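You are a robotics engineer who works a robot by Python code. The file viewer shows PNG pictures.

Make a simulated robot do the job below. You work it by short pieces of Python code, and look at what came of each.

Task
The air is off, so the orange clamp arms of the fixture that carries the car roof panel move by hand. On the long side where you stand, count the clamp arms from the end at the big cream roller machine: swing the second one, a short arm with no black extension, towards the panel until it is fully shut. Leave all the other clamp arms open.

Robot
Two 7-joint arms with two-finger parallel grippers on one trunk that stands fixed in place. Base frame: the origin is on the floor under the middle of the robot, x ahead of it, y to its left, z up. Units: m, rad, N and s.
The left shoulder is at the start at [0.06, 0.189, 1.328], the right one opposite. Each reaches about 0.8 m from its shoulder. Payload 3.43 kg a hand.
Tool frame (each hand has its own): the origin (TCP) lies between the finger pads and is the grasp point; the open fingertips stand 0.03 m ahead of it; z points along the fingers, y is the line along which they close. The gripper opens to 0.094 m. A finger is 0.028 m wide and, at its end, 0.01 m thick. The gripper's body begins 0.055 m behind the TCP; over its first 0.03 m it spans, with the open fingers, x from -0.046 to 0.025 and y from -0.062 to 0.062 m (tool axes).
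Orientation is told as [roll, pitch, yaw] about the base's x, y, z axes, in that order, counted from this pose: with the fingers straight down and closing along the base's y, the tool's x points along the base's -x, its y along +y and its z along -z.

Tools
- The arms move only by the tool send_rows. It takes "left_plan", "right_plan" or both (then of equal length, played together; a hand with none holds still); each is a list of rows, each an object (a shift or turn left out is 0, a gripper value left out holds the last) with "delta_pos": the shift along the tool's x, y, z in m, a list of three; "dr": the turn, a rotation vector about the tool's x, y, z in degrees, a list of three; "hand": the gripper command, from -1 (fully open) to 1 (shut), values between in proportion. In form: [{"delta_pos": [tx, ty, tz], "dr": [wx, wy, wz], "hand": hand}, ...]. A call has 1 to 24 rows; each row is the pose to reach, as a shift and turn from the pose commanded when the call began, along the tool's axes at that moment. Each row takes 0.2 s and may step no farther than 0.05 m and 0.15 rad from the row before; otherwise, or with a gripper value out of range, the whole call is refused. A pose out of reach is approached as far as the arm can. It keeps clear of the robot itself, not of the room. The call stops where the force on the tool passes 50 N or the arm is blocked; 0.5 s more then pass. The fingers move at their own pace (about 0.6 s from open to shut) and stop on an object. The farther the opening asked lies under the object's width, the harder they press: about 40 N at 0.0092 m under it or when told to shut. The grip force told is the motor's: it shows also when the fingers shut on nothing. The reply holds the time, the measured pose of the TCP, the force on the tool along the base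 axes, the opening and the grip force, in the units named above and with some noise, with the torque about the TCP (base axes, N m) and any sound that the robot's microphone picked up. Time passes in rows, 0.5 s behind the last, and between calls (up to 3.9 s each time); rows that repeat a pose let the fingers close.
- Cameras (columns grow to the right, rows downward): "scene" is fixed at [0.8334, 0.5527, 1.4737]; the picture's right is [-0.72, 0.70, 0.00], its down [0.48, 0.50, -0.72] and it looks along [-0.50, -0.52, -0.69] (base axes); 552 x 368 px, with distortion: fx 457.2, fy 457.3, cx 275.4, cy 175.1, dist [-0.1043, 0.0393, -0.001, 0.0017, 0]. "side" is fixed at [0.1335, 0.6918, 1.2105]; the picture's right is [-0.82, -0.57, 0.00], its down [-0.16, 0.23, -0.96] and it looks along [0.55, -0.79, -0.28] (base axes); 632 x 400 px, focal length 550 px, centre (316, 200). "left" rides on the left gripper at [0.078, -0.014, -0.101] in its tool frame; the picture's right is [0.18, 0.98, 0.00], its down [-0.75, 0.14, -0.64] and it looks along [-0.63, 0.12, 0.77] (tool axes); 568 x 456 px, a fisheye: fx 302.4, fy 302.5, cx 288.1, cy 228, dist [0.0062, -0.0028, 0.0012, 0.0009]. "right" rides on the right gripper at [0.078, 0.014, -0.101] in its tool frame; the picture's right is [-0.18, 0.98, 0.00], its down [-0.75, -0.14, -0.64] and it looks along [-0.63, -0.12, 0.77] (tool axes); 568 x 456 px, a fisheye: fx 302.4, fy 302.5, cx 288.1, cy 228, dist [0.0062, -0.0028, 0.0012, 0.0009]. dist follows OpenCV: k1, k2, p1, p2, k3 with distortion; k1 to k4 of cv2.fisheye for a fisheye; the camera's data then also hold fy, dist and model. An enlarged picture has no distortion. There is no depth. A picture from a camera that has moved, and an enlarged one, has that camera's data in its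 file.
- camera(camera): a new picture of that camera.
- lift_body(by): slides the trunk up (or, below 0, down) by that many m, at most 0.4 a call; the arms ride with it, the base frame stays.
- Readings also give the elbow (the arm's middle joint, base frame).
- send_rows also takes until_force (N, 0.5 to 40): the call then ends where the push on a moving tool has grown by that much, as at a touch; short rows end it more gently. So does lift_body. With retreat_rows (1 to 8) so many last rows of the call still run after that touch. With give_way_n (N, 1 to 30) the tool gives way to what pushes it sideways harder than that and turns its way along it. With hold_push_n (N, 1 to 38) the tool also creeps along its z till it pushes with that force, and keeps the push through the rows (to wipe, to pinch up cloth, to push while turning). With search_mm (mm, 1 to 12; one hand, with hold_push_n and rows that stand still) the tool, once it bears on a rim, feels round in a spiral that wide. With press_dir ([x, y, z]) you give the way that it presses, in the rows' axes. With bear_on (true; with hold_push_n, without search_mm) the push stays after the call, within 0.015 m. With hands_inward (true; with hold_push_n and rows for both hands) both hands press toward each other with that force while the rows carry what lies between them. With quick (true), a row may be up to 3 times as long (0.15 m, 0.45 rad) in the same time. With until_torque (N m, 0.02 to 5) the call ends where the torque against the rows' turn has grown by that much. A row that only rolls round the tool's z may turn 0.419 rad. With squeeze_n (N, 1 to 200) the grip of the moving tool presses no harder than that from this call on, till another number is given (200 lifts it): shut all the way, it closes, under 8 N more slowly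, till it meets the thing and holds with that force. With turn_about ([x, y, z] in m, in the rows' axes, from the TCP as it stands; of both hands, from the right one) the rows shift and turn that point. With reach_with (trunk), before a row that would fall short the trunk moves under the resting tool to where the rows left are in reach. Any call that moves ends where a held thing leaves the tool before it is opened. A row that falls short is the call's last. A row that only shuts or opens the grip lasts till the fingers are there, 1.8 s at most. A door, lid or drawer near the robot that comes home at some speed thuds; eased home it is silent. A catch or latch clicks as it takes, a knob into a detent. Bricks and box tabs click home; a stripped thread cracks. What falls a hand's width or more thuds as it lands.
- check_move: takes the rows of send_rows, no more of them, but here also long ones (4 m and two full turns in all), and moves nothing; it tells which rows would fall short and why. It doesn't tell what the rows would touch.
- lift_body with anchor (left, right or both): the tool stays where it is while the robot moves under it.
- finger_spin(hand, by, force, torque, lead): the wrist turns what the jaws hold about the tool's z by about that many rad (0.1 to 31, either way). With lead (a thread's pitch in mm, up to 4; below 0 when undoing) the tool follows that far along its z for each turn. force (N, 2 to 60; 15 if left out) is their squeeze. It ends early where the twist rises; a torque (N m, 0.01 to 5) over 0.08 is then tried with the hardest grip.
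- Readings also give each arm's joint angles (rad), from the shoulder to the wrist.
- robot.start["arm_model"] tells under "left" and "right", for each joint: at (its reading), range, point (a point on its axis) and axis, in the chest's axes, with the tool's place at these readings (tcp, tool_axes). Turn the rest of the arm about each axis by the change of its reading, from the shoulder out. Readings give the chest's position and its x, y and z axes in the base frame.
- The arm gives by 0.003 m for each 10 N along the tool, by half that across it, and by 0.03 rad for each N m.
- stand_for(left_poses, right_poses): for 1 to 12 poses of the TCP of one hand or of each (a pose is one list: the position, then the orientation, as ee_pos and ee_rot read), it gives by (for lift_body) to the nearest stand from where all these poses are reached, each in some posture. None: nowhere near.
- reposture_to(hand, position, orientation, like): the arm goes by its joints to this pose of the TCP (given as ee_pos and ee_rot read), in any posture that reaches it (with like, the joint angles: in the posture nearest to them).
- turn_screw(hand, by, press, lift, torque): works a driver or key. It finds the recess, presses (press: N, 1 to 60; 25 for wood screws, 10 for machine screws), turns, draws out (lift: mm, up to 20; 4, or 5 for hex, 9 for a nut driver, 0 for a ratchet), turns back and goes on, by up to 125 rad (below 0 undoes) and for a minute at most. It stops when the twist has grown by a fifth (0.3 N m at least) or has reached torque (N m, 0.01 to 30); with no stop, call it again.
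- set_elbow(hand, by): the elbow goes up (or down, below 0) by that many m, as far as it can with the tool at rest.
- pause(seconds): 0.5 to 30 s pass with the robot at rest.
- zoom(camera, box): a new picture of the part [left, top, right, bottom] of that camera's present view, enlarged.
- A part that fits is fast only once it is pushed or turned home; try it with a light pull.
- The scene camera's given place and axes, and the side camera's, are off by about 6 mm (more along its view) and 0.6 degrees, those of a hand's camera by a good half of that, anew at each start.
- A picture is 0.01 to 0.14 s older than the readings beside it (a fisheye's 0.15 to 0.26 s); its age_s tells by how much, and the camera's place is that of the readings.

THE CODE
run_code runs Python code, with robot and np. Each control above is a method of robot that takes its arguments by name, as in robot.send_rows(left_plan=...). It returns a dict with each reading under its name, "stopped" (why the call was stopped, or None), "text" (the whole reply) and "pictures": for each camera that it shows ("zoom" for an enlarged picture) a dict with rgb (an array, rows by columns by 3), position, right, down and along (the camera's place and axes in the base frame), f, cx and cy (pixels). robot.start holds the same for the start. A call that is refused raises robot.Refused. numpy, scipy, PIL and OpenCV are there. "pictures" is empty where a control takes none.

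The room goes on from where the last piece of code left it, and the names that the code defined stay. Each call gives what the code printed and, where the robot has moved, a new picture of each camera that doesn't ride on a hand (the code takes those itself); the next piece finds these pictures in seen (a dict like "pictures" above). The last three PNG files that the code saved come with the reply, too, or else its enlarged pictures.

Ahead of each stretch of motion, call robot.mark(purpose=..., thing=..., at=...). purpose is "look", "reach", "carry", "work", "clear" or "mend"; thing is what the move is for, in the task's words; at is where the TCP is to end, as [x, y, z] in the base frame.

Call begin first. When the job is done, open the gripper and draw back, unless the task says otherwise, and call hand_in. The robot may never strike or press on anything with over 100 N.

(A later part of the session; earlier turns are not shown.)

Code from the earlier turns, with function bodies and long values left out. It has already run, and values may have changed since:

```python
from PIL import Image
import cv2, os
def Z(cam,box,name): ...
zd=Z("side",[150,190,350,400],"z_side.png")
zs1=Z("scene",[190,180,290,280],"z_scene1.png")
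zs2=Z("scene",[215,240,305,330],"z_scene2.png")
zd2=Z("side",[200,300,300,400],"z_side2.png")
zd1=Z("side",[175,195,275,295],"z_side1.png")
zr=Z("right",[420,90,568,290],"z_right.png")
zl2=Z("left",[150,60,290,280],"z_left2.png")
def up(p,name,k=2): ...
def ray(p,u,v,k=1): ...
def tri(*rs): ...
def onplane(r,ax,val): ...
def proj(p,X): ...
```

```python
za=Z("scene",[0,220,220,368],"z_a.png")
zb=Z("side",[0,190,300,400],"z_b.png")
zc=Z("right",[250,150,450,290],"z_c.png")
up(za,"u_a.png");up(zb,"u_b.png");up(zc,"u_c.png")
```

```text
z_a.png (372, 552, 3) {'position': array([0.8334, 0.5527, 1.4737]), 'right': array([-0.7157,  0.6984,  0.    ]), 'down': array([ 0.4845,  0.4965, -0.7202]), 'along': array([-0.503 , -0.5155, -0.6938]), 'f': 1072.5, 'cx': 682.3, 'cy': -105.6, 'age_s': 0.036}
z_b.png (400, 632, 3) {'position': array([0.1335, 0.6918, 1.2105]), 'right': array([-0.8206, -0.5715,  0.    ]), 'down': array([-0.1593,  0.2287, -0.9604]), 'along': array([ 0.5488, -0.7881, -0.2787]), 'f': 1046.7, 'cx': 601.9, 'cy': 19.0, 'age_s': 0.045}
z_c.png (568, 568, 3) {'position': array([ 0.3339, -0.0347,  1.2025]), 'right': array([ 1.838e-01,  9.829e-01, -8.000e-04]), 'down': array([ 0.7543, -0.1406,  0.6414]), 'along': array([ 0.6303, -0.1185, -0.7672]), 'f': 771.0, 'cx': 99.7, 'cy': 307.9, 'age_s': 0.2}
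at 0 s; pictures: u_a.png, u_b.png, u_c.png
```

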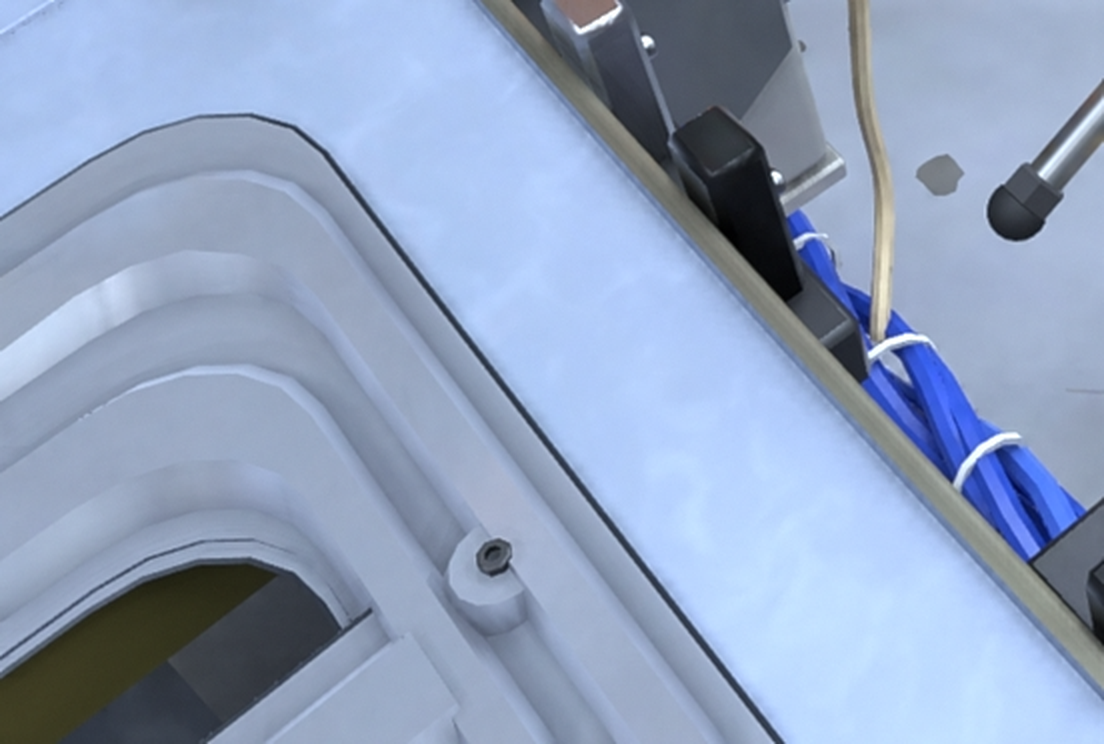

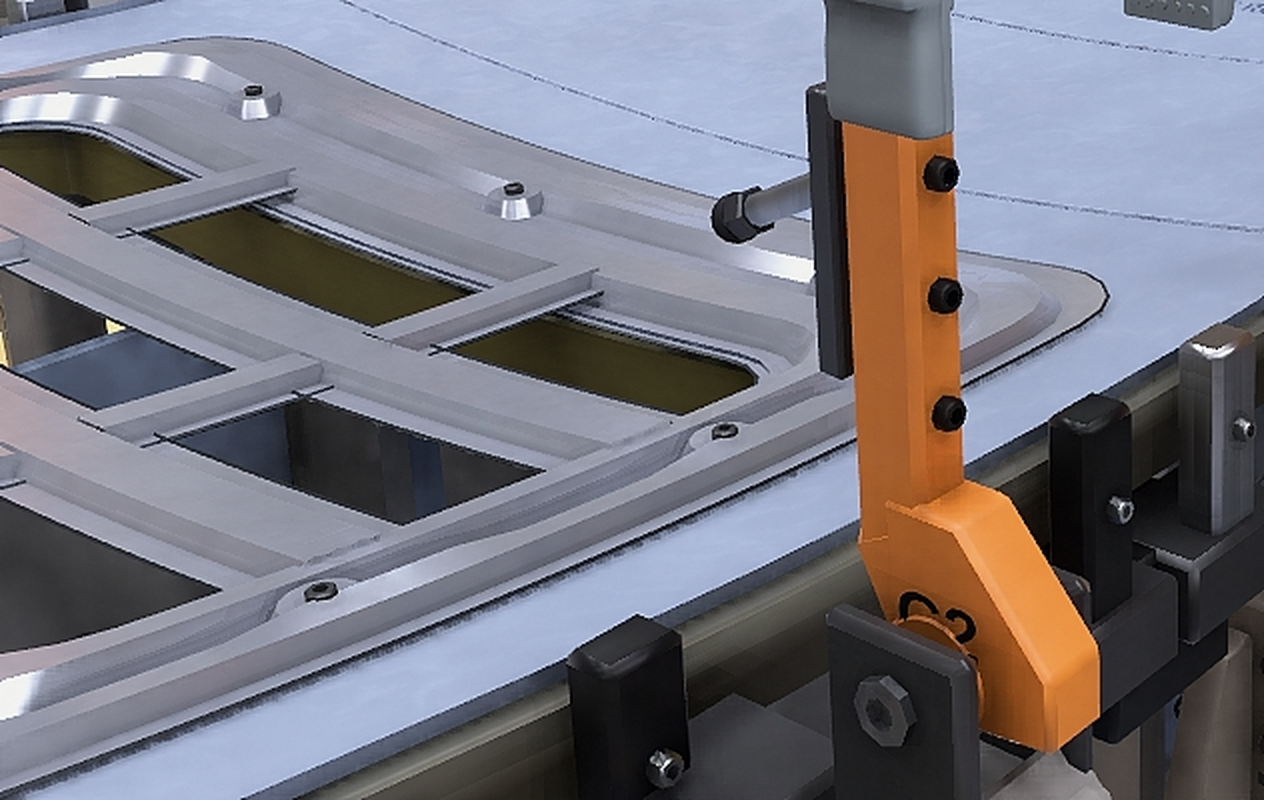

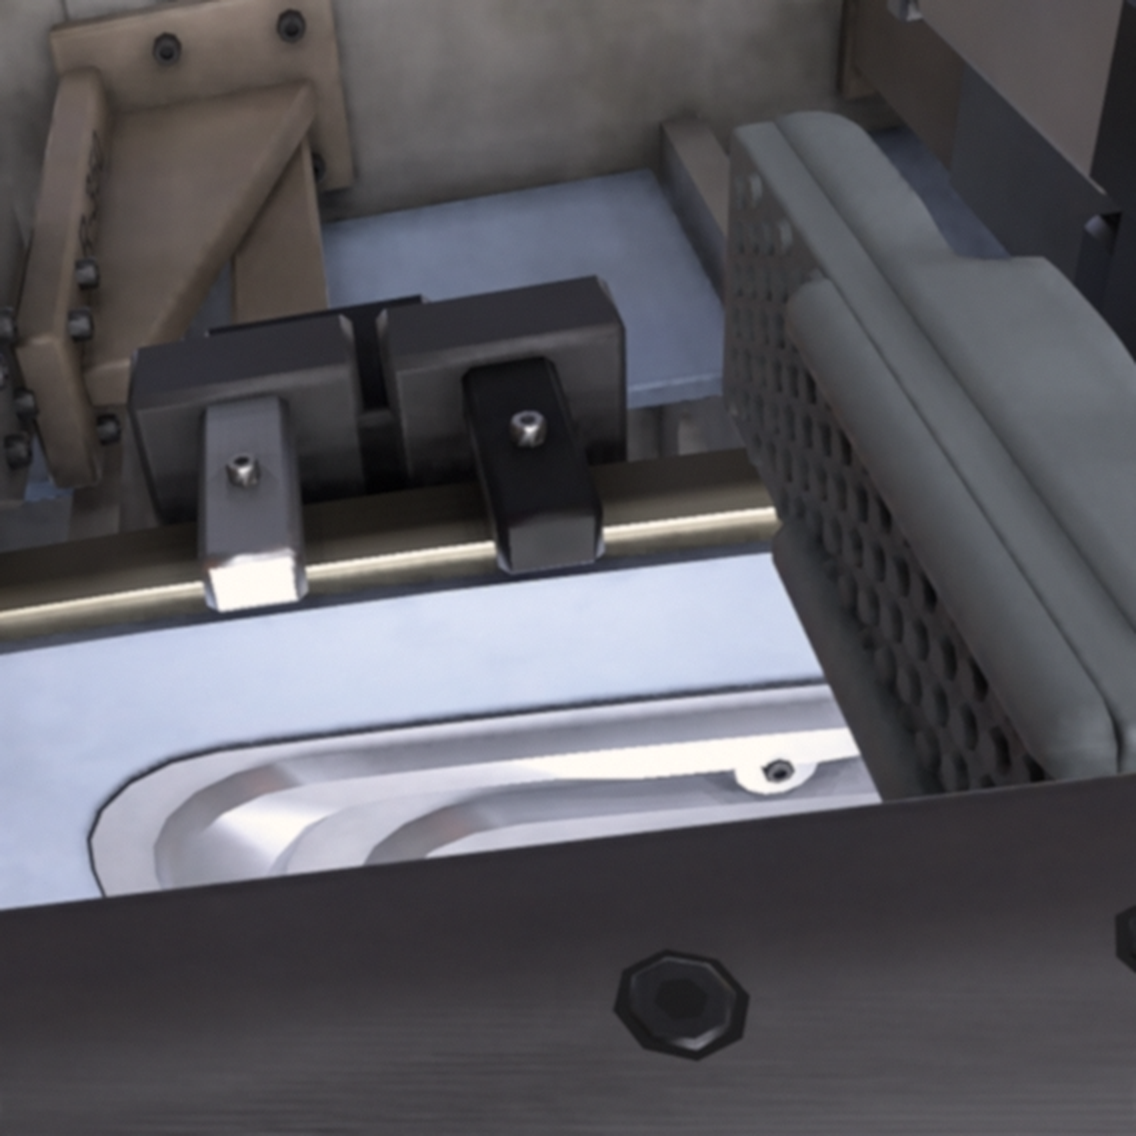

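```python
from scipy.optimize import least_squares
from scipy.spatial.transform import Rotation as Rot
obs={
 'nut+y':[('scene',zs2,660,430,2),('side',zd2,476,619,2),('left',zl2,662,568,2)],
 'ball':[('scene',zs1,268,627,2),('side',zd1,375,420,2)],
 'top':[('scene',zs1,567,135,2),('right',zr,825,940,2)],
 'screw_top':[('side',zd1,825,327,2),('right',zr,716,768,2)],
 'screw_mid':[('side',zd1,832,585,2),('right',zr,588,675,2)],
 'screw_bot':[('side',zb,954,412,2),('right',zr,485,600,2)],
 'hubc':[('scene',zs2,604,157,2),('side',zd2,634,238,2),('left',zl2,541,628,2)],
 'hubc2':[('scene',zs2,735,177,2),('side',zd2,823,556,2)],
 'spur':[('scene',zs2,492,242,2),('side',zd2,493,180,2),('left',zl2,536,700,2)],
 'weld1':[('scene',za,493,555,2),('side',zb,724,429,2),('right',zc,778,770,2)],
 'weld2':[('side',zb,320,590,2),('left',zl2,726,1061,2)],
 'postscrewB':[('side',zb,1125,511,2),('right',zc,527,420,2),('left',zl2,14,590,2)],
 'postscrewS':[('side',zb,1248,429,2),('right',zc,241,463,2)],
 'postscrewL':[('side',zb,671,772,2),('left',zl2,706,723,2)],
 'posttopB':[('scene',za,714,138,2),('side',zb,1090,407,2),('right',zc,553,545,2)],
 'posttopL':[('side',zb,625,640,2),('left',zl2,688,825,2)],
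}
for n,o in obs.items():
    print(n,tri(*[ray(p,u,v,k) for c,p,u,v,k in o]))
cams=['scene','side','left','right']
sig={'scene':(0.006,0.0105),'side':(0.006,0.0105),'left':(0.0035,0.006),'right':(0.0035,0.006)}
names=list(obs)
X0=np.array([tri(*[ray(p,u,v,k) for c,p,u,v,k in obs[n]])[0] for n in names])
def cray(x,c,r):
    i=cams.index(c); o,d=r
    return o+x[6*i:6*i+3],Rot.from_rotvec(x[6*i+3:6*i+6]).apply(d)
def res(x):
    out=[]
    for i,c in enumerate(cams):
        out+=list(x[6*i:6*i+3]/(sig[c][0]/1.5))+list(x[6*i+3:6*i+6]/(sig[c][1]/1.5))
    X=x[24:].reshape(-1,3)
    for j,n in enumerate(names):
        for c,p,u,v,k in obs[n]:
            o,d=cray(x,c,ray(p,u,v,k))
            out+=list(np.cross(X[j]-o,d)/0.0008)
    return np.array(out)
sol=least_squares(res,np.r_[np.zeros(24),X0.ravel()],loss='soft_l1')
xc=sol.x
print(xc[:24].reshape(4,6).round(4))
for j,n in enumerate(names):
    print(n,tri(*[cray(xc,c,ray(p,u,v,k)) for c,p,u,v,k in obs[n]]))
def R(c,p,u,v,k=2): return cray(xc,c,ray(p,u,v,k))
```

```text
nut+y (array([0.5553, 0.2634, 0.813 ]), [0.0041, 0.0051, 0.0013])
ball (array([0.6535, 0.2245, 0.9507]), [0.0041, 0.0041])
top (array([0.5724, 0.2257, 1.0299]), [0.0035, 0.0035])
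screw_top (array([0.5529, 0.2302, 0.9871]), [0.0008, 0.0008])
screw_mid (array([0.5531, 0.2305, 0.9455]), [0.0007, 0.0007])
screw_bot (array([0.5535, 0.2307, 0.9048]), [0.0001, 0.0001])
hubc (array([0.546 , 0.238 , 0.8716]), [0.0043, 0.0045, 0.0018])
hubc2 (array([0.5084, 0.238 , 0.8283]), [0.0042, 0.0042])
spur (array([0.574 , 0.2366, 0.8703]), [0.0041, 0.0047, 0.0012])
weld1 (array([0.8042, 0.1055, 0.7781]), [0.0067, 0.004, 0.0034])
weld2 (array([0.8148, 0.3018, 0.7834]), [0.0024, 0.0024])
postscrewB (array([0.6407, 0.0215, 0.7491]), [0.003, 0.0015, 0.0041])
postscrewS (array([ 0.6429, -0.0777,  0.7451]), [0.0006, 0.0006])
postscrewL (array([0.6496, 0.2765, 0.7562]), [0.0018, 0.0018])
posttopB (array([0.6608, 0.0204, 0.796 ]), [0.0065, 0.0042, 0.003])
posttopL (array([0.6662, 0.2774, 0.8028]), [0.0027, 0.0027])
[[-0.001   0.0023 -0.0025  0.0032  0.0011  0.0002]
 [ 0.0019 -0.0026  0.0009 -0.0052  0.0047 -0.0008]
 [-0.0013  0.0022  0.0017  0.0022 -0.0013 -0.0003]
 [ 0.001  -0.002  -0.0011 -0.002  -0.0013 -0.0016]]
nut+y (array([0.5535, 0.2659, 0.8155]), [0.0002, 0.0004, 0.0005])
ball (array([0.6512, 0.2265, 0.9512]), [0.0002, 0.0002])
top (array([0.5735, 0.2273, 1.027 ]), [0.0002, 0.0002])
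screw_top (array([0.5534, 0.2256, 0.9878]), [0.0002, 0.0002])
screw_mid (array([0.5535, 0.2257, 0.9463]), [0.0003, 0.0003])
screw_bot (array([0.5538, 0.2258, 0.9058]), [0.0002, 0.0002])
hubc (array([0.5444, 0.2406, 0.8737]), [0.0004, 0.0021, 0.0023])
hubc2 (array([0.5067, 0.2402, 0.8304]), [0.0003, 0.0003])
spur (array([0.5722, 0.2392, 0.8723]), [0.0, 0.0004, 0.0004])
weld1 (array([0.8033, 0.1041, 0.7772]), [0.0001, 0.0002, 0.0002])
weld2 (array([0.8037, 0.3041, 0.7923]), [0.0002, 0.0002])
postscrewB (array([0.6406, 0.0193, 0.75  ]), [0.0002, 0.0001, 0.0003])
postscrewS (array([ 0.6408, -0.0808,  0.7492]), [0.0002, 0.0002])
postscrewL (array([0.6416, 0.2794, 0.7658]), [0.0003, 0.0003])
posttopB (array([0.6598, 0.0194, 0.7957]), [0.0, 0.0004, 0.0004])
posttopL (array([0.6581, 0.2802, 0.8114]), [0.0008, 0.0008])
at 0 s; pictures: none, as the robot has not moved
```

```python
for n,(c,p,u,v) in {'pinbase':('scene',zs1,455,405),'ball':('scene',zs1,268,627)}.items():
    print(n,onplane(R(c,p,u,v),1,0.226))
print('top corners',[onplane(R('scene',zs1,u,v),2,1.025) for u,v in [(582,72),(662,135),(548,205),(472,152)]])
print('nut-y',onplane(R('right',zr,202,494),0,0.5535))
print('panel edge', [onplane(R('scene',za,u,v),2,z) for u,v in [(1000,615)] for z in (0.77,0.78,0.79)])
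print('panel edge side', [onplane(R('side',zb,u,v),2,z) for u,v in [(760,560),(400,722)] for z in (0.77,0.78,0.79)])
print('panel edge left', [onplane(R('left',zl2,u,v),2,z) for u,v in [(560,835),(900,910)] for z in (0.77,0.78,0.79)])
Pv=np.array([0.5535,0.226,0.8155])
def arc(G0,th):
    return Pv+Rot.from_rotvec([0,np.radians(th),0]).apply(np.array(G0)-Pv)
for gz in (0.975,0.995):
  for a0 in (-15,-10,0,10):
    G0=np.array([0.568,0.226,gz])
    poses=[list(G0-0.07*np.array([np.cos(np.radians(a0)),0,-np.sin(np.radians(a0))]))+[0,np.radians(a0-90),0]]+[list(arc(G0,t))+[0,np.radians(a0+t-90),0] for t in (0,20,40,60,72)]
    poses=[[float(x) for x in q] for q in poses]
    r=robot.stand_for(left_poses=poses)
    print(gz,a0,r['text'])
```

```text
pinbase [0.6038 0.226  0.9748]
ball [0.6509 0.226  0.9508]
top corners [array([0.56  , 0.2156, 1.025 ]), array([0.5602, 0.2376, 1.025 ]), array([0.5862, 0.2361, 1.025 ]), array([0.5876, 0.2169, 1.025 ])]
nut-y [0.5535 0.1872 0.8152]
panel edge [array([0.6913, 0.2374, 0.77  ]), array([0.6933, 0.242 , 0.78  ]), array([0.6953, 0.2465, 0.79  ])]
panel edge side [array([0.7152, 0.1667, 0.77  ]), array([0.702 , 0.1786, 0.78  ]), array([0.6889, 0.1904, 0.79  ]), array([0.737 , 0.3191, 0.77  ]), array([0.7234, 0.3275, 0.78  ]), array([0.7097, 0.3359, 0.79  ])]
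panel edge left [array([0.7045, 0.225 , 0.77  ]), array([0.6963, 0.227 , 0.78  ]), array([0.6881, 0.2291, 0.79  ]), array([0.7192, 0.3691, 0.77  ]), array([0.7106, 0.3678, 0.78  ]), array([0.7021, 0.3666, 0.79  ])]
0.975 -15 by: -0.3
0.975 -10 by: -0.3
0.975 0 by: None
0.975 10 by: None
0.995 -15 by: -0.3
0.995 -10 by: None
0.995 0 by: None
0.995 10 by: None
at 0 s; pictures: scene, side
```

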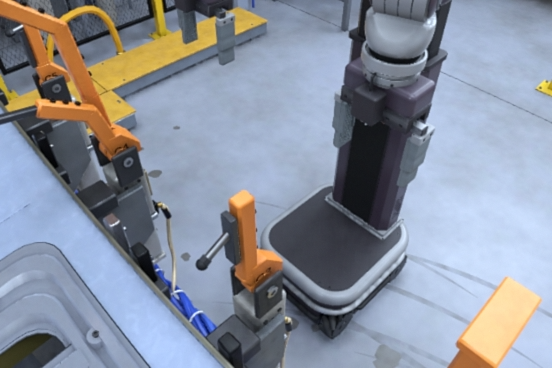

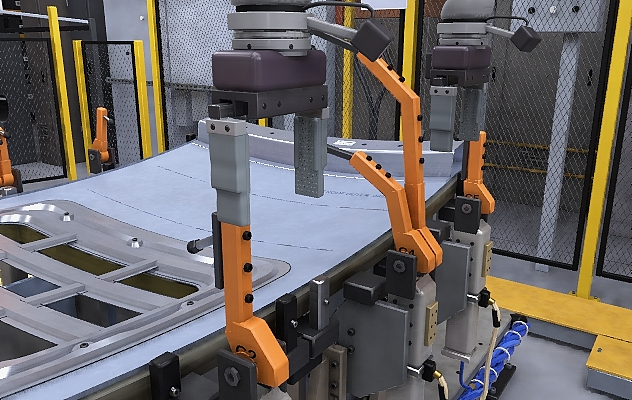

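```python
AM=robot.start['arm_model']['left']
q0=np.array(AM['at']); rng=np.array(AM['range'])
def fk(q):
    Rm=np.eye(3); t=np.zeros(3); pts=[]
    for i in range(7):
        ax=np.array(AM['axis'][i]); p=np.array(AM['point'][i])
        pts.append(Rm@p+t)
        Ri=Rot.from_rotvec(ax/np.linalg.norm(ax)*(q[i]-q0[i])).as_matrix()
        t=t+Rm@(p-Ri@p); Rm=Rm@Ri
    return Rm@np.array(AM['tcp'])+t, Rm@np.array(AM['tool_axes']).T, np.array(pts)
R0=np.diag([-1.,1,-1])
def Rt(a): return Rot.from_rotvec([0,np.radians(a-90),0]).as_matrix()@R0
def ik(p,Rd,dz,qs):
    ch=np.array([0.004,0.002,1.325+dz])
    def f(q):
        a,b,_=fk(q)
        return np.r_[(a+ch-p)*100,Rot.from_matrix(b@Rd.T).as_rotvec()*30,(q-qs)*0.02]
    s=least_squares(f,np.clip(qs,rng[:,0]+0.051,rng[:,1]-0.051),bounds=(rng[:,0]+0.05,rng[:,1]-0.05))
    return s.x,np.linalg.norm(f(s.x)[:6])/100
def dirv(a): return np.array([np.cos(np.radians(a)),0,-np.sin(np.radians(a))])
for gz,a0,a1,dz in [(0.975,-5,61,-0.2),(0.975,-10,56,-0.2),(0.975,-10,56,-0.15),(0.975,0,66,-0.2),(0.975,-5,61,-0.25),(0.99,15,50,-0.12)]:
    G0=np.array([0.568,0.226,gz]); q=q0.copy()
    print('---',gz,a0,a1,dz)
    seq=[(G0-0.06*dirv(a0),a0)]+[(arc(G0,t),a0+(a1-a0)*t/66) for t in (0,22,44,60,66)]
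    for p,a in seq:
        q,e=ik(p,Rt(a),dz,q); pts=fk(q)[2]
        print(p.round(3),round(a),q.round(2),round(e,4),'reach',np.linalg.norm(pts[5]-pts[1]).round(3))
```

```text
--- 0.975 -5 61 -0.2
[0.508 0.226 0.97 ] -5 [ 0.15  0.49  1.13  1.6  -0.15 -1.73 -0.01] 0.0 reach 0.3
[0.568 0.226 0.975] -5 [ 0.12  0.57  1.01  1.47 -0.12 -1.56  0.01] 0.0 reach 0.348
[0.627 0.226 0.958] 17 [ 0.1   0.56  0.8   1.44 -0.12 -0.93  0.04] 0.0 reach 0.386
[0.675 0.226 0.92 ] 39 [ 0.08  0.76  0.54  1.23 -0.23 -0.28  0.17] 0.0 reach 0.462
[0.699 0.226 0.883] 55 [ 0.07  1.01  0.38  0.91  0.18  0.23 -0.23] 0.0 reach 0.526
[0.705 0.226 0.867] 61 [ 0.07  1.15  0.27  0.78  0.08  0.43 -0.13] 0.0 reach 0.551
--- 0.975 -10 56 -0.2
[0.509 0.226 0.965] -10 [ 0.15  0.58  1.14  1.52 -0.15 -1.84 -0.01] 0.0 reach 0.317
[0.568 0.226 0.975] -10 [ 0.12  0.63  1.02  1.4  -0.12 -1.66  0.01] 0.0 reach 0.359
[0.627 0.226 0.958] 12 [ 0.1   0.59  0.83  1.41 -0.11 -1.05  0.04] 0.0 reach 0.387
[0.675 0.226 0.92 ] 34 [ 0.08  0.75  0.59  1.24 -0.17 -0.42  0.11] 0.0 reach 0.454
[0.699 0.226 0.883] 50 [ 0.07  0.89  0.66  0.76  0.32  0.15 -0.37] 0.0 reach 0.514
[0.705 0.226 0.867] 56 [ 0.07  1.03  0.52  0.69  0.12  0.32 -0.17] 0.0 reach 0.537
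--- 0.975 -10 56 -0.15
[0.509 0.226 0.965] -10 [ 0.15  0.8   1.11  1.37 -0.15 -1.88 -0.02] 0.0 reach 0.35
[0.568 0.226 0.975] -10 [ 0.12  0.84  0.99  1.28 -0.12 -1.71  0.01] 0.0 reach 0.387
[0.627 0.226 0.958] 12 [ 0.1   0.76  0.82  1.32 -0.11 -1.12  0.03] 0.0 reach 0.406
[0.675 0.226 0.92 ] 34 [ 0.08  0.89  0.59  1.16 -0.15 -0.48  0.09] 0.0 reach 0.466
[0.699 0.226 0.883] 50 [ 0.07  1.31 -0.06  1.24 -0.82 -0.06  0.76] 0.0 reach 0.525
[0.705 0.226 0.867] 56 [ 0.07  1.46 -0.21  1.15 -2.81 -0.16  2.76] 0.0034 reach 0.546
--- 0.975 0 66 -0.2
[0.508 0.226 0.975] 0 [ 0.15  0.41  1.1   1.69 -0.15 -1.62 -0.01] 0.0 reach 0.287
[0.568 0.226 0.975] 0 [ 0.12  0.52  0.98  1.53 -0.12 -1.46  0.01] 0.0 reach 0.339
[0.627 0.226 0.958] 22 [ 0.1   0.54  0.76  1.46 -0.12 -0.8   0.05] 0.0 reach 0.388
[0.675 0.226 0.92 ] 44 [ 0.08  0.81  0.42  1.27 -0.36 -0.16  0.3 ] 0.0 reach 0.471
[0.699 0.226 0.883] 60 [ 0.07  1.1   0.22  0.93  0.1   0.37 -0.15] 0.0 reach 0.54
[0.705 0.226 0.867] 66 [ 0.06  1.27  0.11  0.76  0.05  0.59 -0.1 ] 0.0 reach 0.566
--- 0.975 -5 61 -0.25
[0.508 0.226 0.97 ] -5 [ 0.15  0.3   1.09  1.75 -0.15 -1.65  0.  ] 0.0 reach 0.275
[0.568 0.226 0.975] -5 [ 0.12  0.4   0.98  1.59 -0.12 -1.49  0.02] 0.0 reach 0.327
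[0.627 0.226 0.958] 17 [ 0.1   0.43  0.76  1.52 -0.13 -0.84  0.06] 0.0 reach 0.375
[0.675 0.226 0.92 ] 39 [ 0.08  0.66  0.48  1.31 -0.31 -0.21  0.25] 0.0 reach 0.456
[0.699 0.226 0.883] 55 [ 0.07  0.92  0.32  1.    0.14  0.29 -0.19] 0.0 reach 0.522
[0.705 0.226 0.867] 61 [ 0.07  1.06  0.23  0.87  0.07  0.49 -0.12] 0.0 reach 0.546
--- 0.99 15 50 -0.12
[0.51  0.226 1.006] 15 [ 0.14  0.46  1.01  1.72 -0.14 -1.36 -0.01] 0.0 reach 0.293
[0.568 0.226 0.99 ] 15 [ 0.12  0.61  0.91  1.53 -0.12 -1.22  0.01] 0.0 reach 0.351
[0.632 0.226 0.972] 27 [ 0.09  0.74  0.71  1.36 -0.12 -0.78  0.04] 0.0 reach 0.414
[0.685 0.226 0.931] 38 [ 0.08  0.99  0.5   1.1  -0.18 -0.36  0.12] 0.0 reach 0.487
[0.712 0.226 0.89 ] 47 [ 0.07  1.33  0.1   1.04 -0.53 -0.1   0.48] 0.0 reach 0.538
[0.719 0.226 0.873] 50 [ 0.07  1.55 -0.2   1.06 -2.15 -0.05  2.1 ] 0.0 reach 0.555
at 0 s; pictures: none, as the robot has not moved
```

```python
def Rof(rot): return Rot.from_euler('xyz',rot).as_matrix()@R0
def rows_from(p0,Rc,poses,hands=None):
    out=[]
    for i,(p,Rm) in enumerate(poses):
        d={'delta_pos':[float(x) for x in Rc.T@(np.array(p)-p0)],'dr':[float(x) for x in np.degrees(Rot.from_matrix(Rc.T@Rm).as_rotvec())]}
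        if hands is not None: d['hand']=float(hands[i])
        out.append(d)
    return out
XB=0.558   # back face of the arm when open
ZE=1.004   # where the lower fingertip edge bears
def push_pose(th,a,gap=0.0):
    # lower fingertip edge rides with the clamp arm; the face leans on the arm's top edge while a>th
    rel=np.radians(a-th)
    off=0.019*np.tan(rel) if rel>0 else 0.0
    E=arc([XB-off-gap,0.226,ZE],th)
    Rm=Rt(a)
    return E-0.03*Rm[:,2]-0.012*Rm[:,0],Rm
def a_of(th): return 20+22*th/63
st=robot.start
p0=np.array(st['left_ee_pos']);Rc=Rof(st['left_ee_rot'])
pre,Rpre=push_pose(0,20,0.02)
print(pre,push_pose(0,20)[0],push_pose(63,42)[0])
N=14
poses=[];hands=[]
for i in range(1,N+1):
    s=i/N; w=0.5*s+0.5*(3*s*s-2*s**3)
    c1=pre-0.05*dirv(20)+np.array([0,0.0,0.0])
    p=(1-w)**2*p0+2*w*(1-w)*c1+w*w*pre
    poses.append((p,Rt(90+(20-90)*w))); hands.append(min(1,-1+2*s/0.7))
rows1=rows_from(p0,Rc,poses,hands)
allr=rows1+rows_from(p0,Rc,[push_pose(t,a_of(t)) for t in (0,10,20,30,40,50,57,63,68,72)])
print(robot.check_move(left_plan=allr)['text'])
q=q0.copy()
for t in (0,10,20,30,40,50,57,63,68):
    p,Rm=push_pose(t,a_of(t))
    q,e=ik(p,Rm,0,q); pts=fk(q)[2]
    print(t,p.round(3),q.round(2),round(e,4),np.linalg.norm(pts[5]-pts[1]).round(3))
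```

```text
[0.50699803 0.226      1.02553692] [0.52699803 0.226      1.02553692] [0.70923291 0.226      0.92605934]
left hand would fall short: row 10, 11, 12, 13, 14, 15, 16, 17, 18 (row 10: joint 3, 5, 7 at its end (1 is at the shoulder); short by 0.005 m and 0.07 rad; another posture of the arm reaches the last pose; with reach_with the robot looks for a place from which the rows are in reach)
0 [0.527 0.226 1.026] [ 0.13  0.83  0.94  1.47 -0.13 -1.32 -0.01] 0.0 0.359
10 [0.563 0.226 1.024] [ 0.11  0.86  0.85  1.41 -0.12 -1.13  0.  ] 0.0 0.385
20 [0.599 0.226 1.016] [ 0.1   0.92  0.75  1.31 -0.11 -0.95  0.02] 0.0 0.417
30 [0.632 0.226 1.002] [ 0.09  1.02  0.65  1.2  -0.11 -0.77  0.04] 0.0 0.452
40 [0.66  0.226 0.984] [ 0.08  1.15  0.55  1.07 -0.12 -0.6   0.06] 0.0 0.486
50 [0.684 0.226 0.961] [ 0.08  1.3   0.44  0.92 -0.15 -0.43  0.09] 0.0 0.52
57 [0.699 0.226 0.943] [ 0.08  1.43  0.34  0.81 -0.19 -0.31  0.14] 0.0 0.543
63 [0.709 0.226 0.926] [ 0.07  1.57  0.22  0.71 -0.28 -0.2   0.23] 0.0 0.562
68 [0.717 0.226 0.911] [ 0.07  1.74  0.01  0.69 -0.48 -0.11  0.42] 0.0 0.577
at 0 s; pictures: scene, side
```

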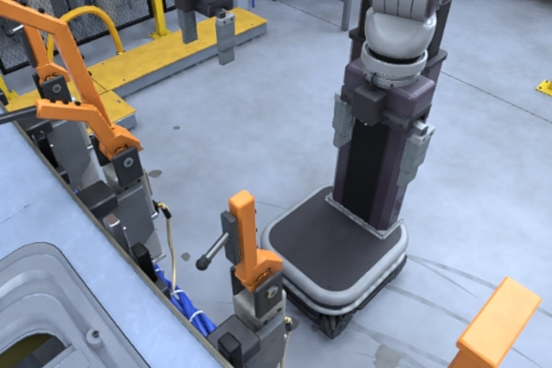

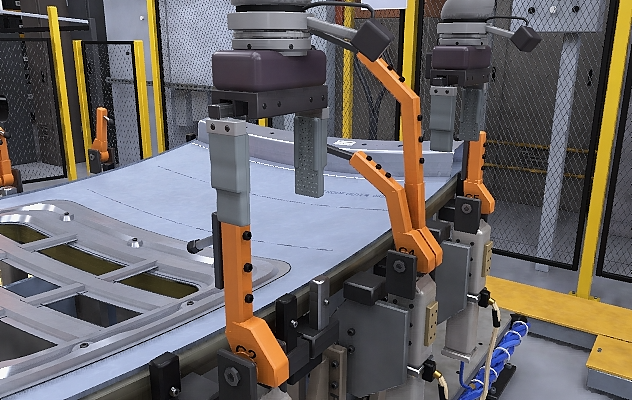

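```python
def a_of(th): return 20+20*th/63
qp,e=ik(pre,Rpre,0,np.array([0.13,0.7,0.9,1.6,-0.13,-1.3,0]))
print(qp,e)
ch=np.array([0.004,0.002,1.325])
N=14
poses=[];hands=[]
for i in range(1,N+1):
    s=i/N; w=0.5*s+0.5*(3*s*s-2*s**3)
    q=q0+(qp-q0)*w
    u=np.clip((w-0.5)/0.5,0,1); q[4]=qp[4]*u
    _,Rm,_=fk(q)
    c1=pre-0.04*dirv(20)
    p=(1-w)**2*p0+2*w*(1-w)*c1+w*w*pre
    # keep the fingers in the arm's vertical plane while the wrist passes straight
    yaw_des=np.arctan2(Rm[1,2],Rm[0,2])
    a=90+(20-90)*w
    az=np.arctan2(p[1]-0.19,p[0]-0.062)*(1-u)
    tw=-az*(1-w)   # roll about the fingers keeps the jaws along y
    Rm=Rot.from_rotvec([0,0,az]).as_matrix()@Rt(a)@Rot.from_rotvec([0,0,az*np.sin(np.radians(a))]).as_matrix()
    poses.append((p,Rm)); hands.append(min(1,-1+2*s/0.7))
    print(p.round(3),Rot.from_matrix(Rm@R0.T).as_euler('xyz').round(2))
rows1=rows_from(p0,Rc,poses,hands)
allr=rows1+rows_from(p0,Rc,[push_pose(t,a_of(t)) for t in (0,10,20,30,40,50,57,63,68,72)])
print(robot.check_move(left_plan=allr)['text'])
```

```text
[ 0.14206037  0.82382248  0.94903619  1.53370504 -0.13610305 -1.38336047
 -0.02268789] 4.305094404737391e-08
[0.435 0.319 1.092] [ 0.02 -0.05  0.  ]
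[0.439 0.308 1.086] [ 0.04 -0.12  0.  ]
[0.444 0.296 1.079] [ 0.05 -0.2   0.  ]
[0.45  0.284 1.072] [ 0.07 -0.29  0.  ]
[0.456 0.272 1.064] [ 0.08 -0.39  0.  ]
[0.463 0.261 1.057] [ 0.08 -0.5   0.  ]
[0.469 0.251 1.05 ] [ 0.09 -0.61  0.  ]
[0.476 0.243 1.044] [ 0.07 -0.72  0.  ]
[0.483 0.237 1.039] [ 0.05 -0.82  0.  ]
[0.489 0.232 1.035] [ 0.04 -0.93  0.  ]
[0.495 0.229 1.031] [ 0.03 -1.02  0.  ]
[0.5   0.227 1.029] [ 0.01 -1.1   0.  ]
[0.504 0.226 1.027] [ 0.01 -1.17  0.  ]
[0.507 0.226 1.026] [ 0.   -1.22  0.  ]
every row is in reach
at 0 s; pictures: scene, side
```

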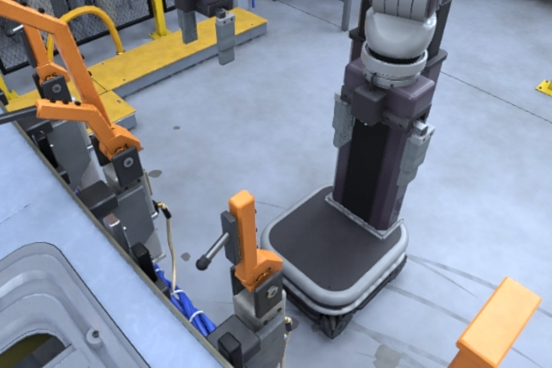

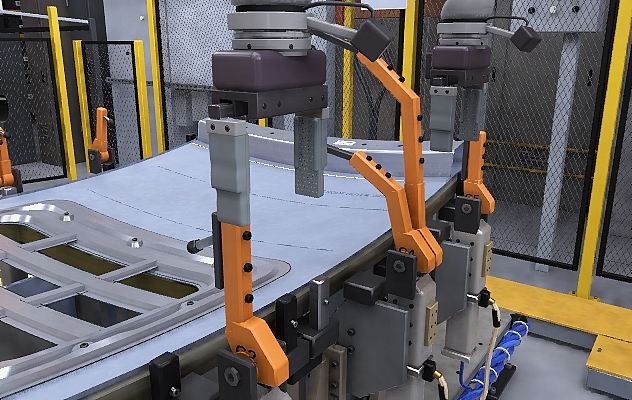

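```python
robot.mark(purpose="reach",thing="second clamp arm",at=[float(x) for x in pre])
r=robot.send_rows(left_plan=rows1)
print(r['text'])
pl=robot.camera(camera="left")["pictures"]["left"]; up(pl,"l1.png")
z1=Z("side",[170,170,370,330],"z1.png"); up(z1,"u1.png")
z2=Z("scene",[190,130,350,270],"z2.png"); up(z2,"u2.png")
```

```text
time: 3.8
left_ee_pos: [0.504, 0.2231, 1.0249]
left_ee_rot: [0.001, -1.222, -0.003]
left_wrist_force: [0.6, -0.2, 1.1]
left_wrist_torque: [-0.02, 0.01, 0.0]
left_grip_width: 0.0
left_grip_force: 27.6
left_joint angles: [0.138, 0.848, 0.929, 1.548, -0.131, -1.405, -0.026]
left_elbow: [0.3245, 0.2207, 1.3704]
right_ee_pos: [0.4121, -0.0482, 1.1004]
right_ee_rot: [-0.003, 0.0, 0.001]
right_wrist_force: [0.7, -0.9, 0.2]
right_wrist_torque: [0.01, -0.02, 0.01]
right_grip_width: 0.094
right_grip_force: 0.1
right_joint angles: [-0.379, 0.487, 0.476, 1.716, -0.002, 0.463, 0.382]
right_elbow: [0.2693, -0.1069, 1.5338]
left joints allow a turn about the tool's z of: [2.967, -2.967]
trunk travel left (down, up): [-0.9, 0.09]
chest position: [0.0017, 0.0014, 1.3303]
chest axes: [[1.0, 0.0, -0.0019], [0.0, 1.0, -0.0006], [0.0019, 0.0006, 1.0]]
z1.png (400, 632, 3) {'position': array([0.1335, 0.6918, 1.2105]), 'right': array([-0.8206, -0.5715,  0.    ]), 'down': array([-0.1593,  0.2287, -0.9604]), 'along': array([ 0.5488, -0.7881, -0.2787]), 'f': 1373.7, 'cx': 431.0, 'cy': 75.0, 'age_s': 0.032}
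z2.png (372, 552, 3) {'position': array([0.8334, 0.5527, 1.4737]), 'right': array([-0.7157,  0.6984,  0.    ]), 'down': array([ 0.4845,  0.4965, -0.7202]), 'along': array([-0.503 , -0.5155, -0.6938]), 'f': 1206.7, 'cx': 290.7, 'cy': 119.4, 'age_s': 0.023}
at 4 s; pictures: scene, side, u1.png, z2.png, u2.png
```

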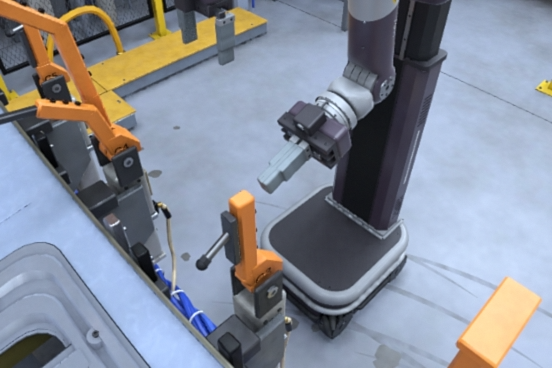

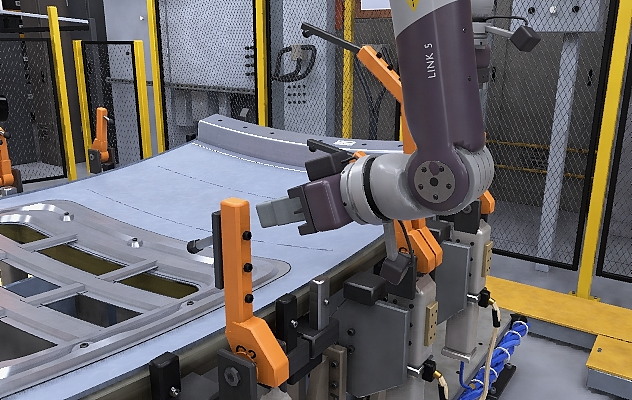

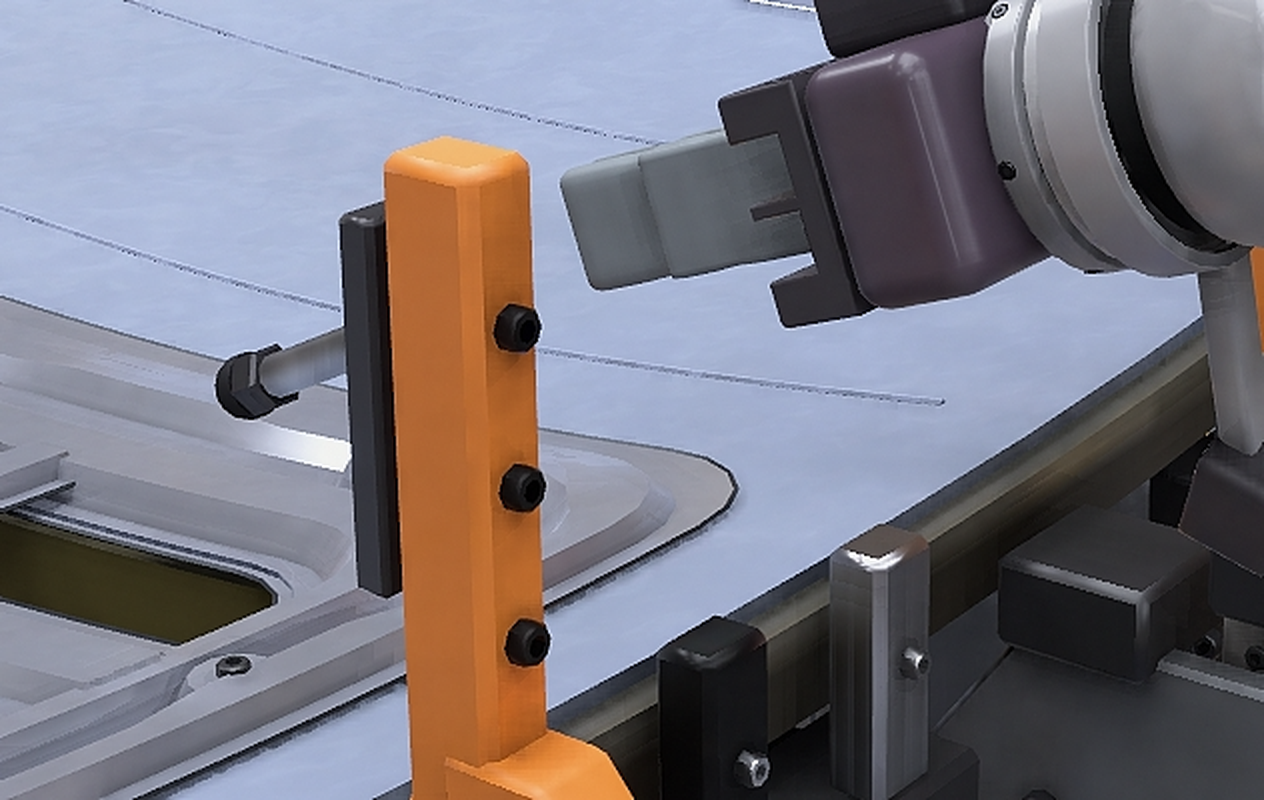

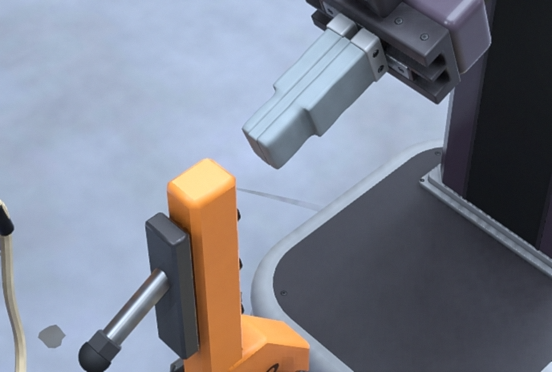

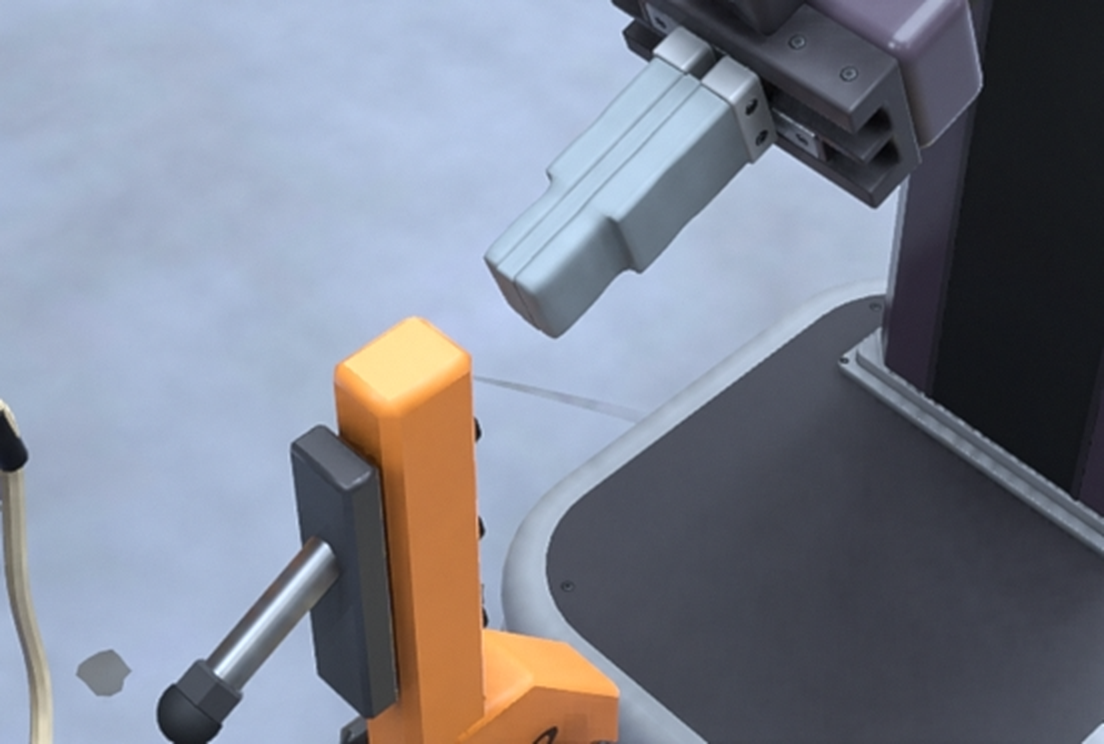

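```python
print('tip +y upper',tri(R('scene',z2,535,297),R('side',z1,563,181)))
print('tip +y lower',tri(R('scene',z2,556,336),R('side',z1,596,289)))
print('top',tri(R('scene',z2,403,362),R('side',z1,455,152)))
print('tip seam upper',onplane(R('scene',z2,512,277),2,1.027))
zl3=Z("left",[200,60,400,300],"zl3.png"); up(zl3,"ul3.png")
print(pl['position'])
for X in ([0.5535,0.2257,0.9878],[0.5535,0.2257,0.9463],[0.5535,0.2257,0.9058]):
    print(proj(zl3,X)*2)
up(pl,"l1.png")
```

```text
tip +y upper (array([0.5347, 0.234 , 1.0292]), [0.0011, 0.0011])
tip +y lower (array([0.5257, 0.2326, 1.0054]), [0.0, 0.0])
top (array([0.5739, 0.2273, 1.0282]), [0.0007, 0.0007])
tip seam upper [0.5334 0.2242 1.027 ]
zl3.png (568, 568, 3) {'position': array([0.3811, 0.209 , 0.9881]), 'right': array([-0.0607,  0.9828, -0.174 ]), 'down': array([-0.3451,  0.1429,  0.9276]), 'along': array([0.9366, 0.1164, 0.3305]), 'f': 625.7, 'cx': 252.5, 'cy': 408.8, 'age_s': 0.19}
[0.3811 0.209  0.9881]
[550.97722293 377.87068236]
[615.59652604  15.53920844]
[ 691.20557109 -408.41362629]
at 4 s; pictures: zl3.png, ul3.png, l1.png
```

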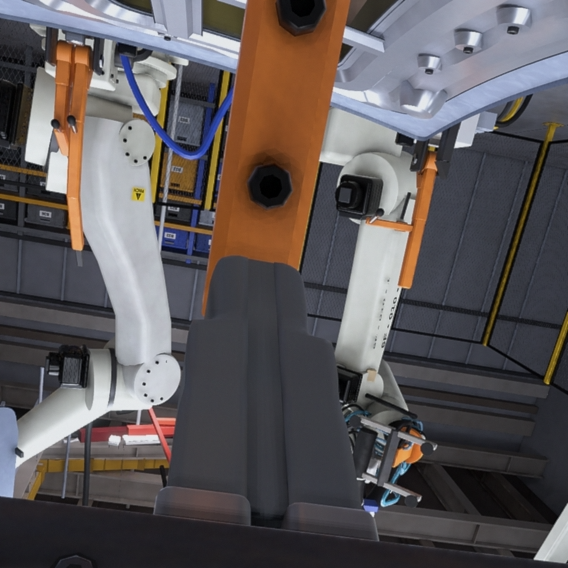

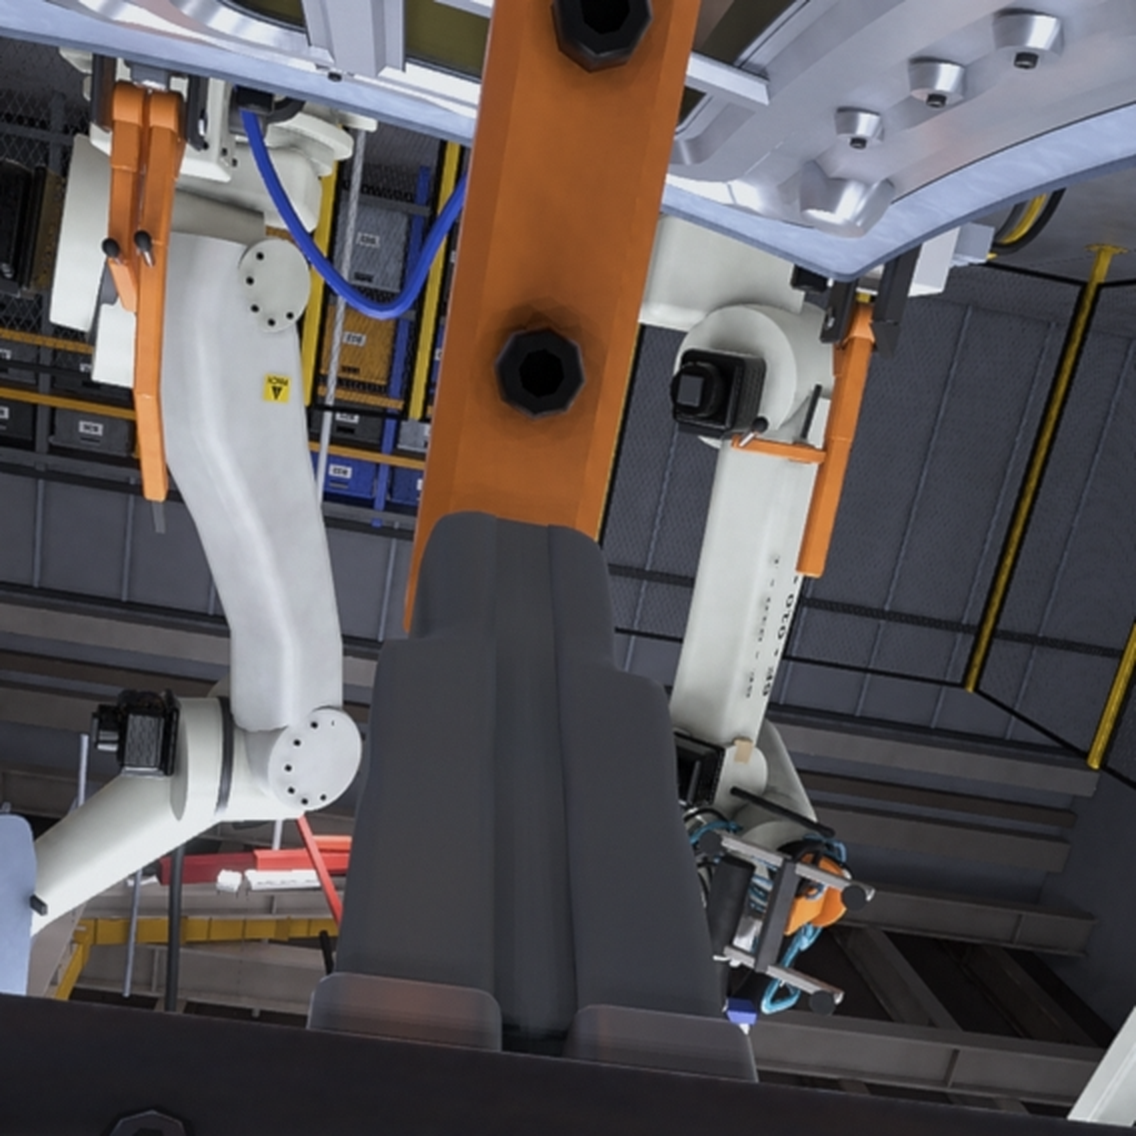

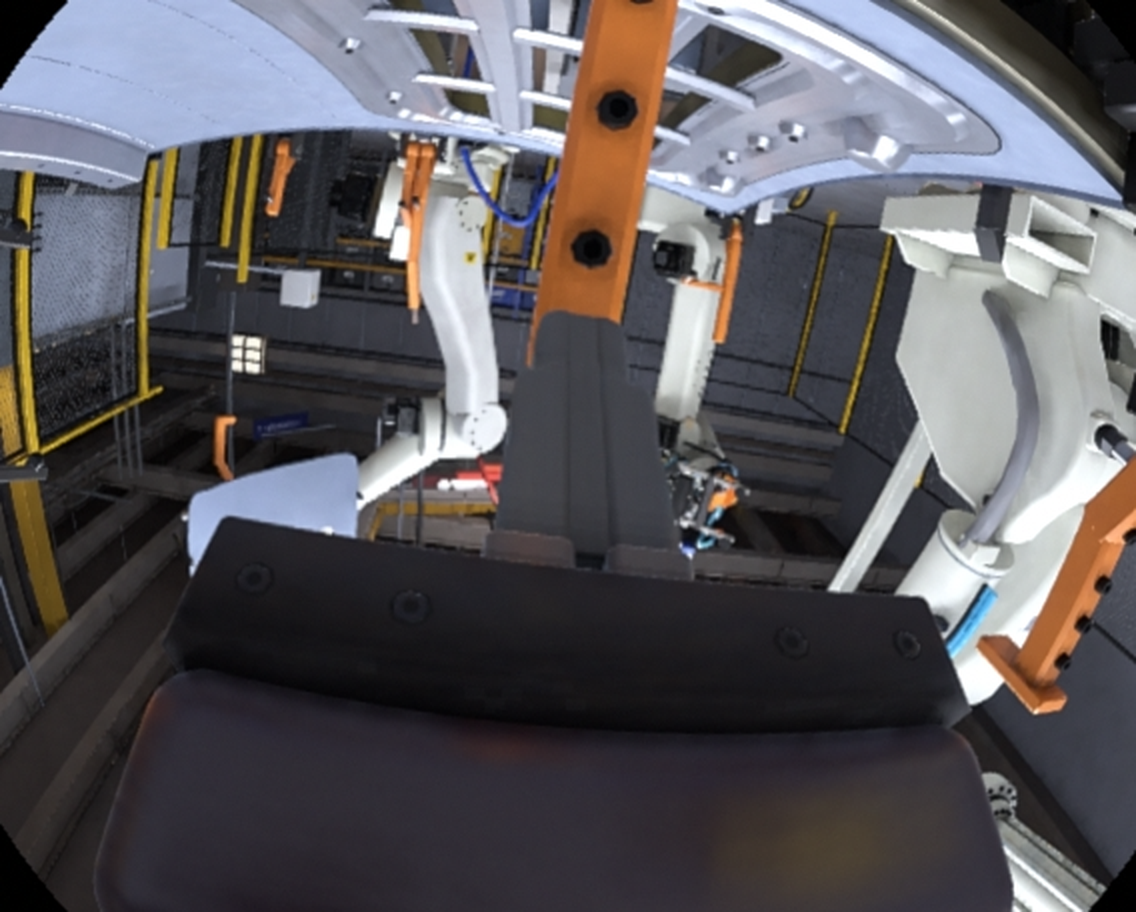

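```python
p0=np.array(r['left_ee_pos']);Rc=Rof(r['left_ee_rot'])
def pp(t,gap=0):
    p,Rm=push_pose(t,a_of(t),gap); p=p.copy(); p[1]=0.2255
    return p,Rm
poses=[pp(0,0.014),pp(0,0.006),pp(0,0)]+[pp(t) for t in (1.5,3.5,6.5,10,14,18.5,23,27.5,32,36.5,40.5,44,47,49.5,51)]
robot.mark(purpose="work",thing="second clamp arm",at=[float(x) for x in pp(63)[0]])
r=robot.send_rows(left_plan=rows_from(p0,Rc,poses))
print(r['text']); print(poses[-1][0])
z1=Z("side",[80,200,320,400],"z1.png"); 
z2=Z("scene",[100,190,320,368],"z2.png"); 
pl=robot.camera(camera="left")["pictures"]["left"]; up(pl,"l1.png");up(z1,"u1.png");up(z2,"u2.png")
```

```text
time: 7.8
left_ee_pos: [0.6844, 0.2255, 0.9627]
left_ee_rot: [-0.001, -0.933, 0.001]
left_wrist_force: [-8.7, -0.3, 6.4]
left_wrist_torque: [-0.01, 0.16, 0.0]
left_grip_width: 0.0
left_grip_force: 27.2
left_joint angles: [0.082, 1.328, 0.405, 0.925, -0.148, -0.454, 0.086]
left_elbow: [0.3643, 0.2146, 1.3063]
right_ee_pos: [0.4102, -0.049, 1.1009]
right_ee_rot: [-0.003, -0.001, 0.001]
right_wrist_force: [-0.2, -0.7, -0.6]
right_wrist_torque: [0.0, 0.04, 0.01]
right_grip_width: 0.094
right_grip_force: 0.0
right_joint angles: [-0.379, 0.489, 0.476, 1.714, -0.002, 0.463, 0.38]
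right_elbow: [0.2701, -0.1051, 1.534]
left joints allow a turn about the tool's z of: [3.142, -2.793]
trunk travel left (down, up): [-0.9, 0.09]
chest position: [-0.0007, 0.001, 1.3292]
chest axes: [[1.0, -0.0001, 0.0], [0.0001, 1.0, -0.0002], [0.0, 0.0002, 1.0]]
[0.68569786 0.2255     0.95802858]
z1.png (400, 632, 3) {'position': array([0.1335, 0.6918, 1.2105]), 'right': array([-0.8206, -0.5715,  0.    ]), 'down': array([-0.1593,  0.2287, -0.9604]), 'along': array([ 0.5488, -0.7881, -0.2787]), 'f': 1099.0, 'cx': 548.0, 'cy': 0.0, 'age_s': 0.028}
z2.png (372, 552, 3) {'position': array([0.8334, 0.5527, 1.4737]), 'right': array([-0.7157,  0.6984,  0.    ]), 'down': array([ 0.4845,  0.4965, -0.7202]), 'along': array([-0.503 , -0.5155, -0.6938]), 'f': 920.5, 'cx': 413.3, 'cy': -30.1, 'age_s': 0.052}
at 8 s; pictures: scene, side, l1.png, u1.png, u2.png
```

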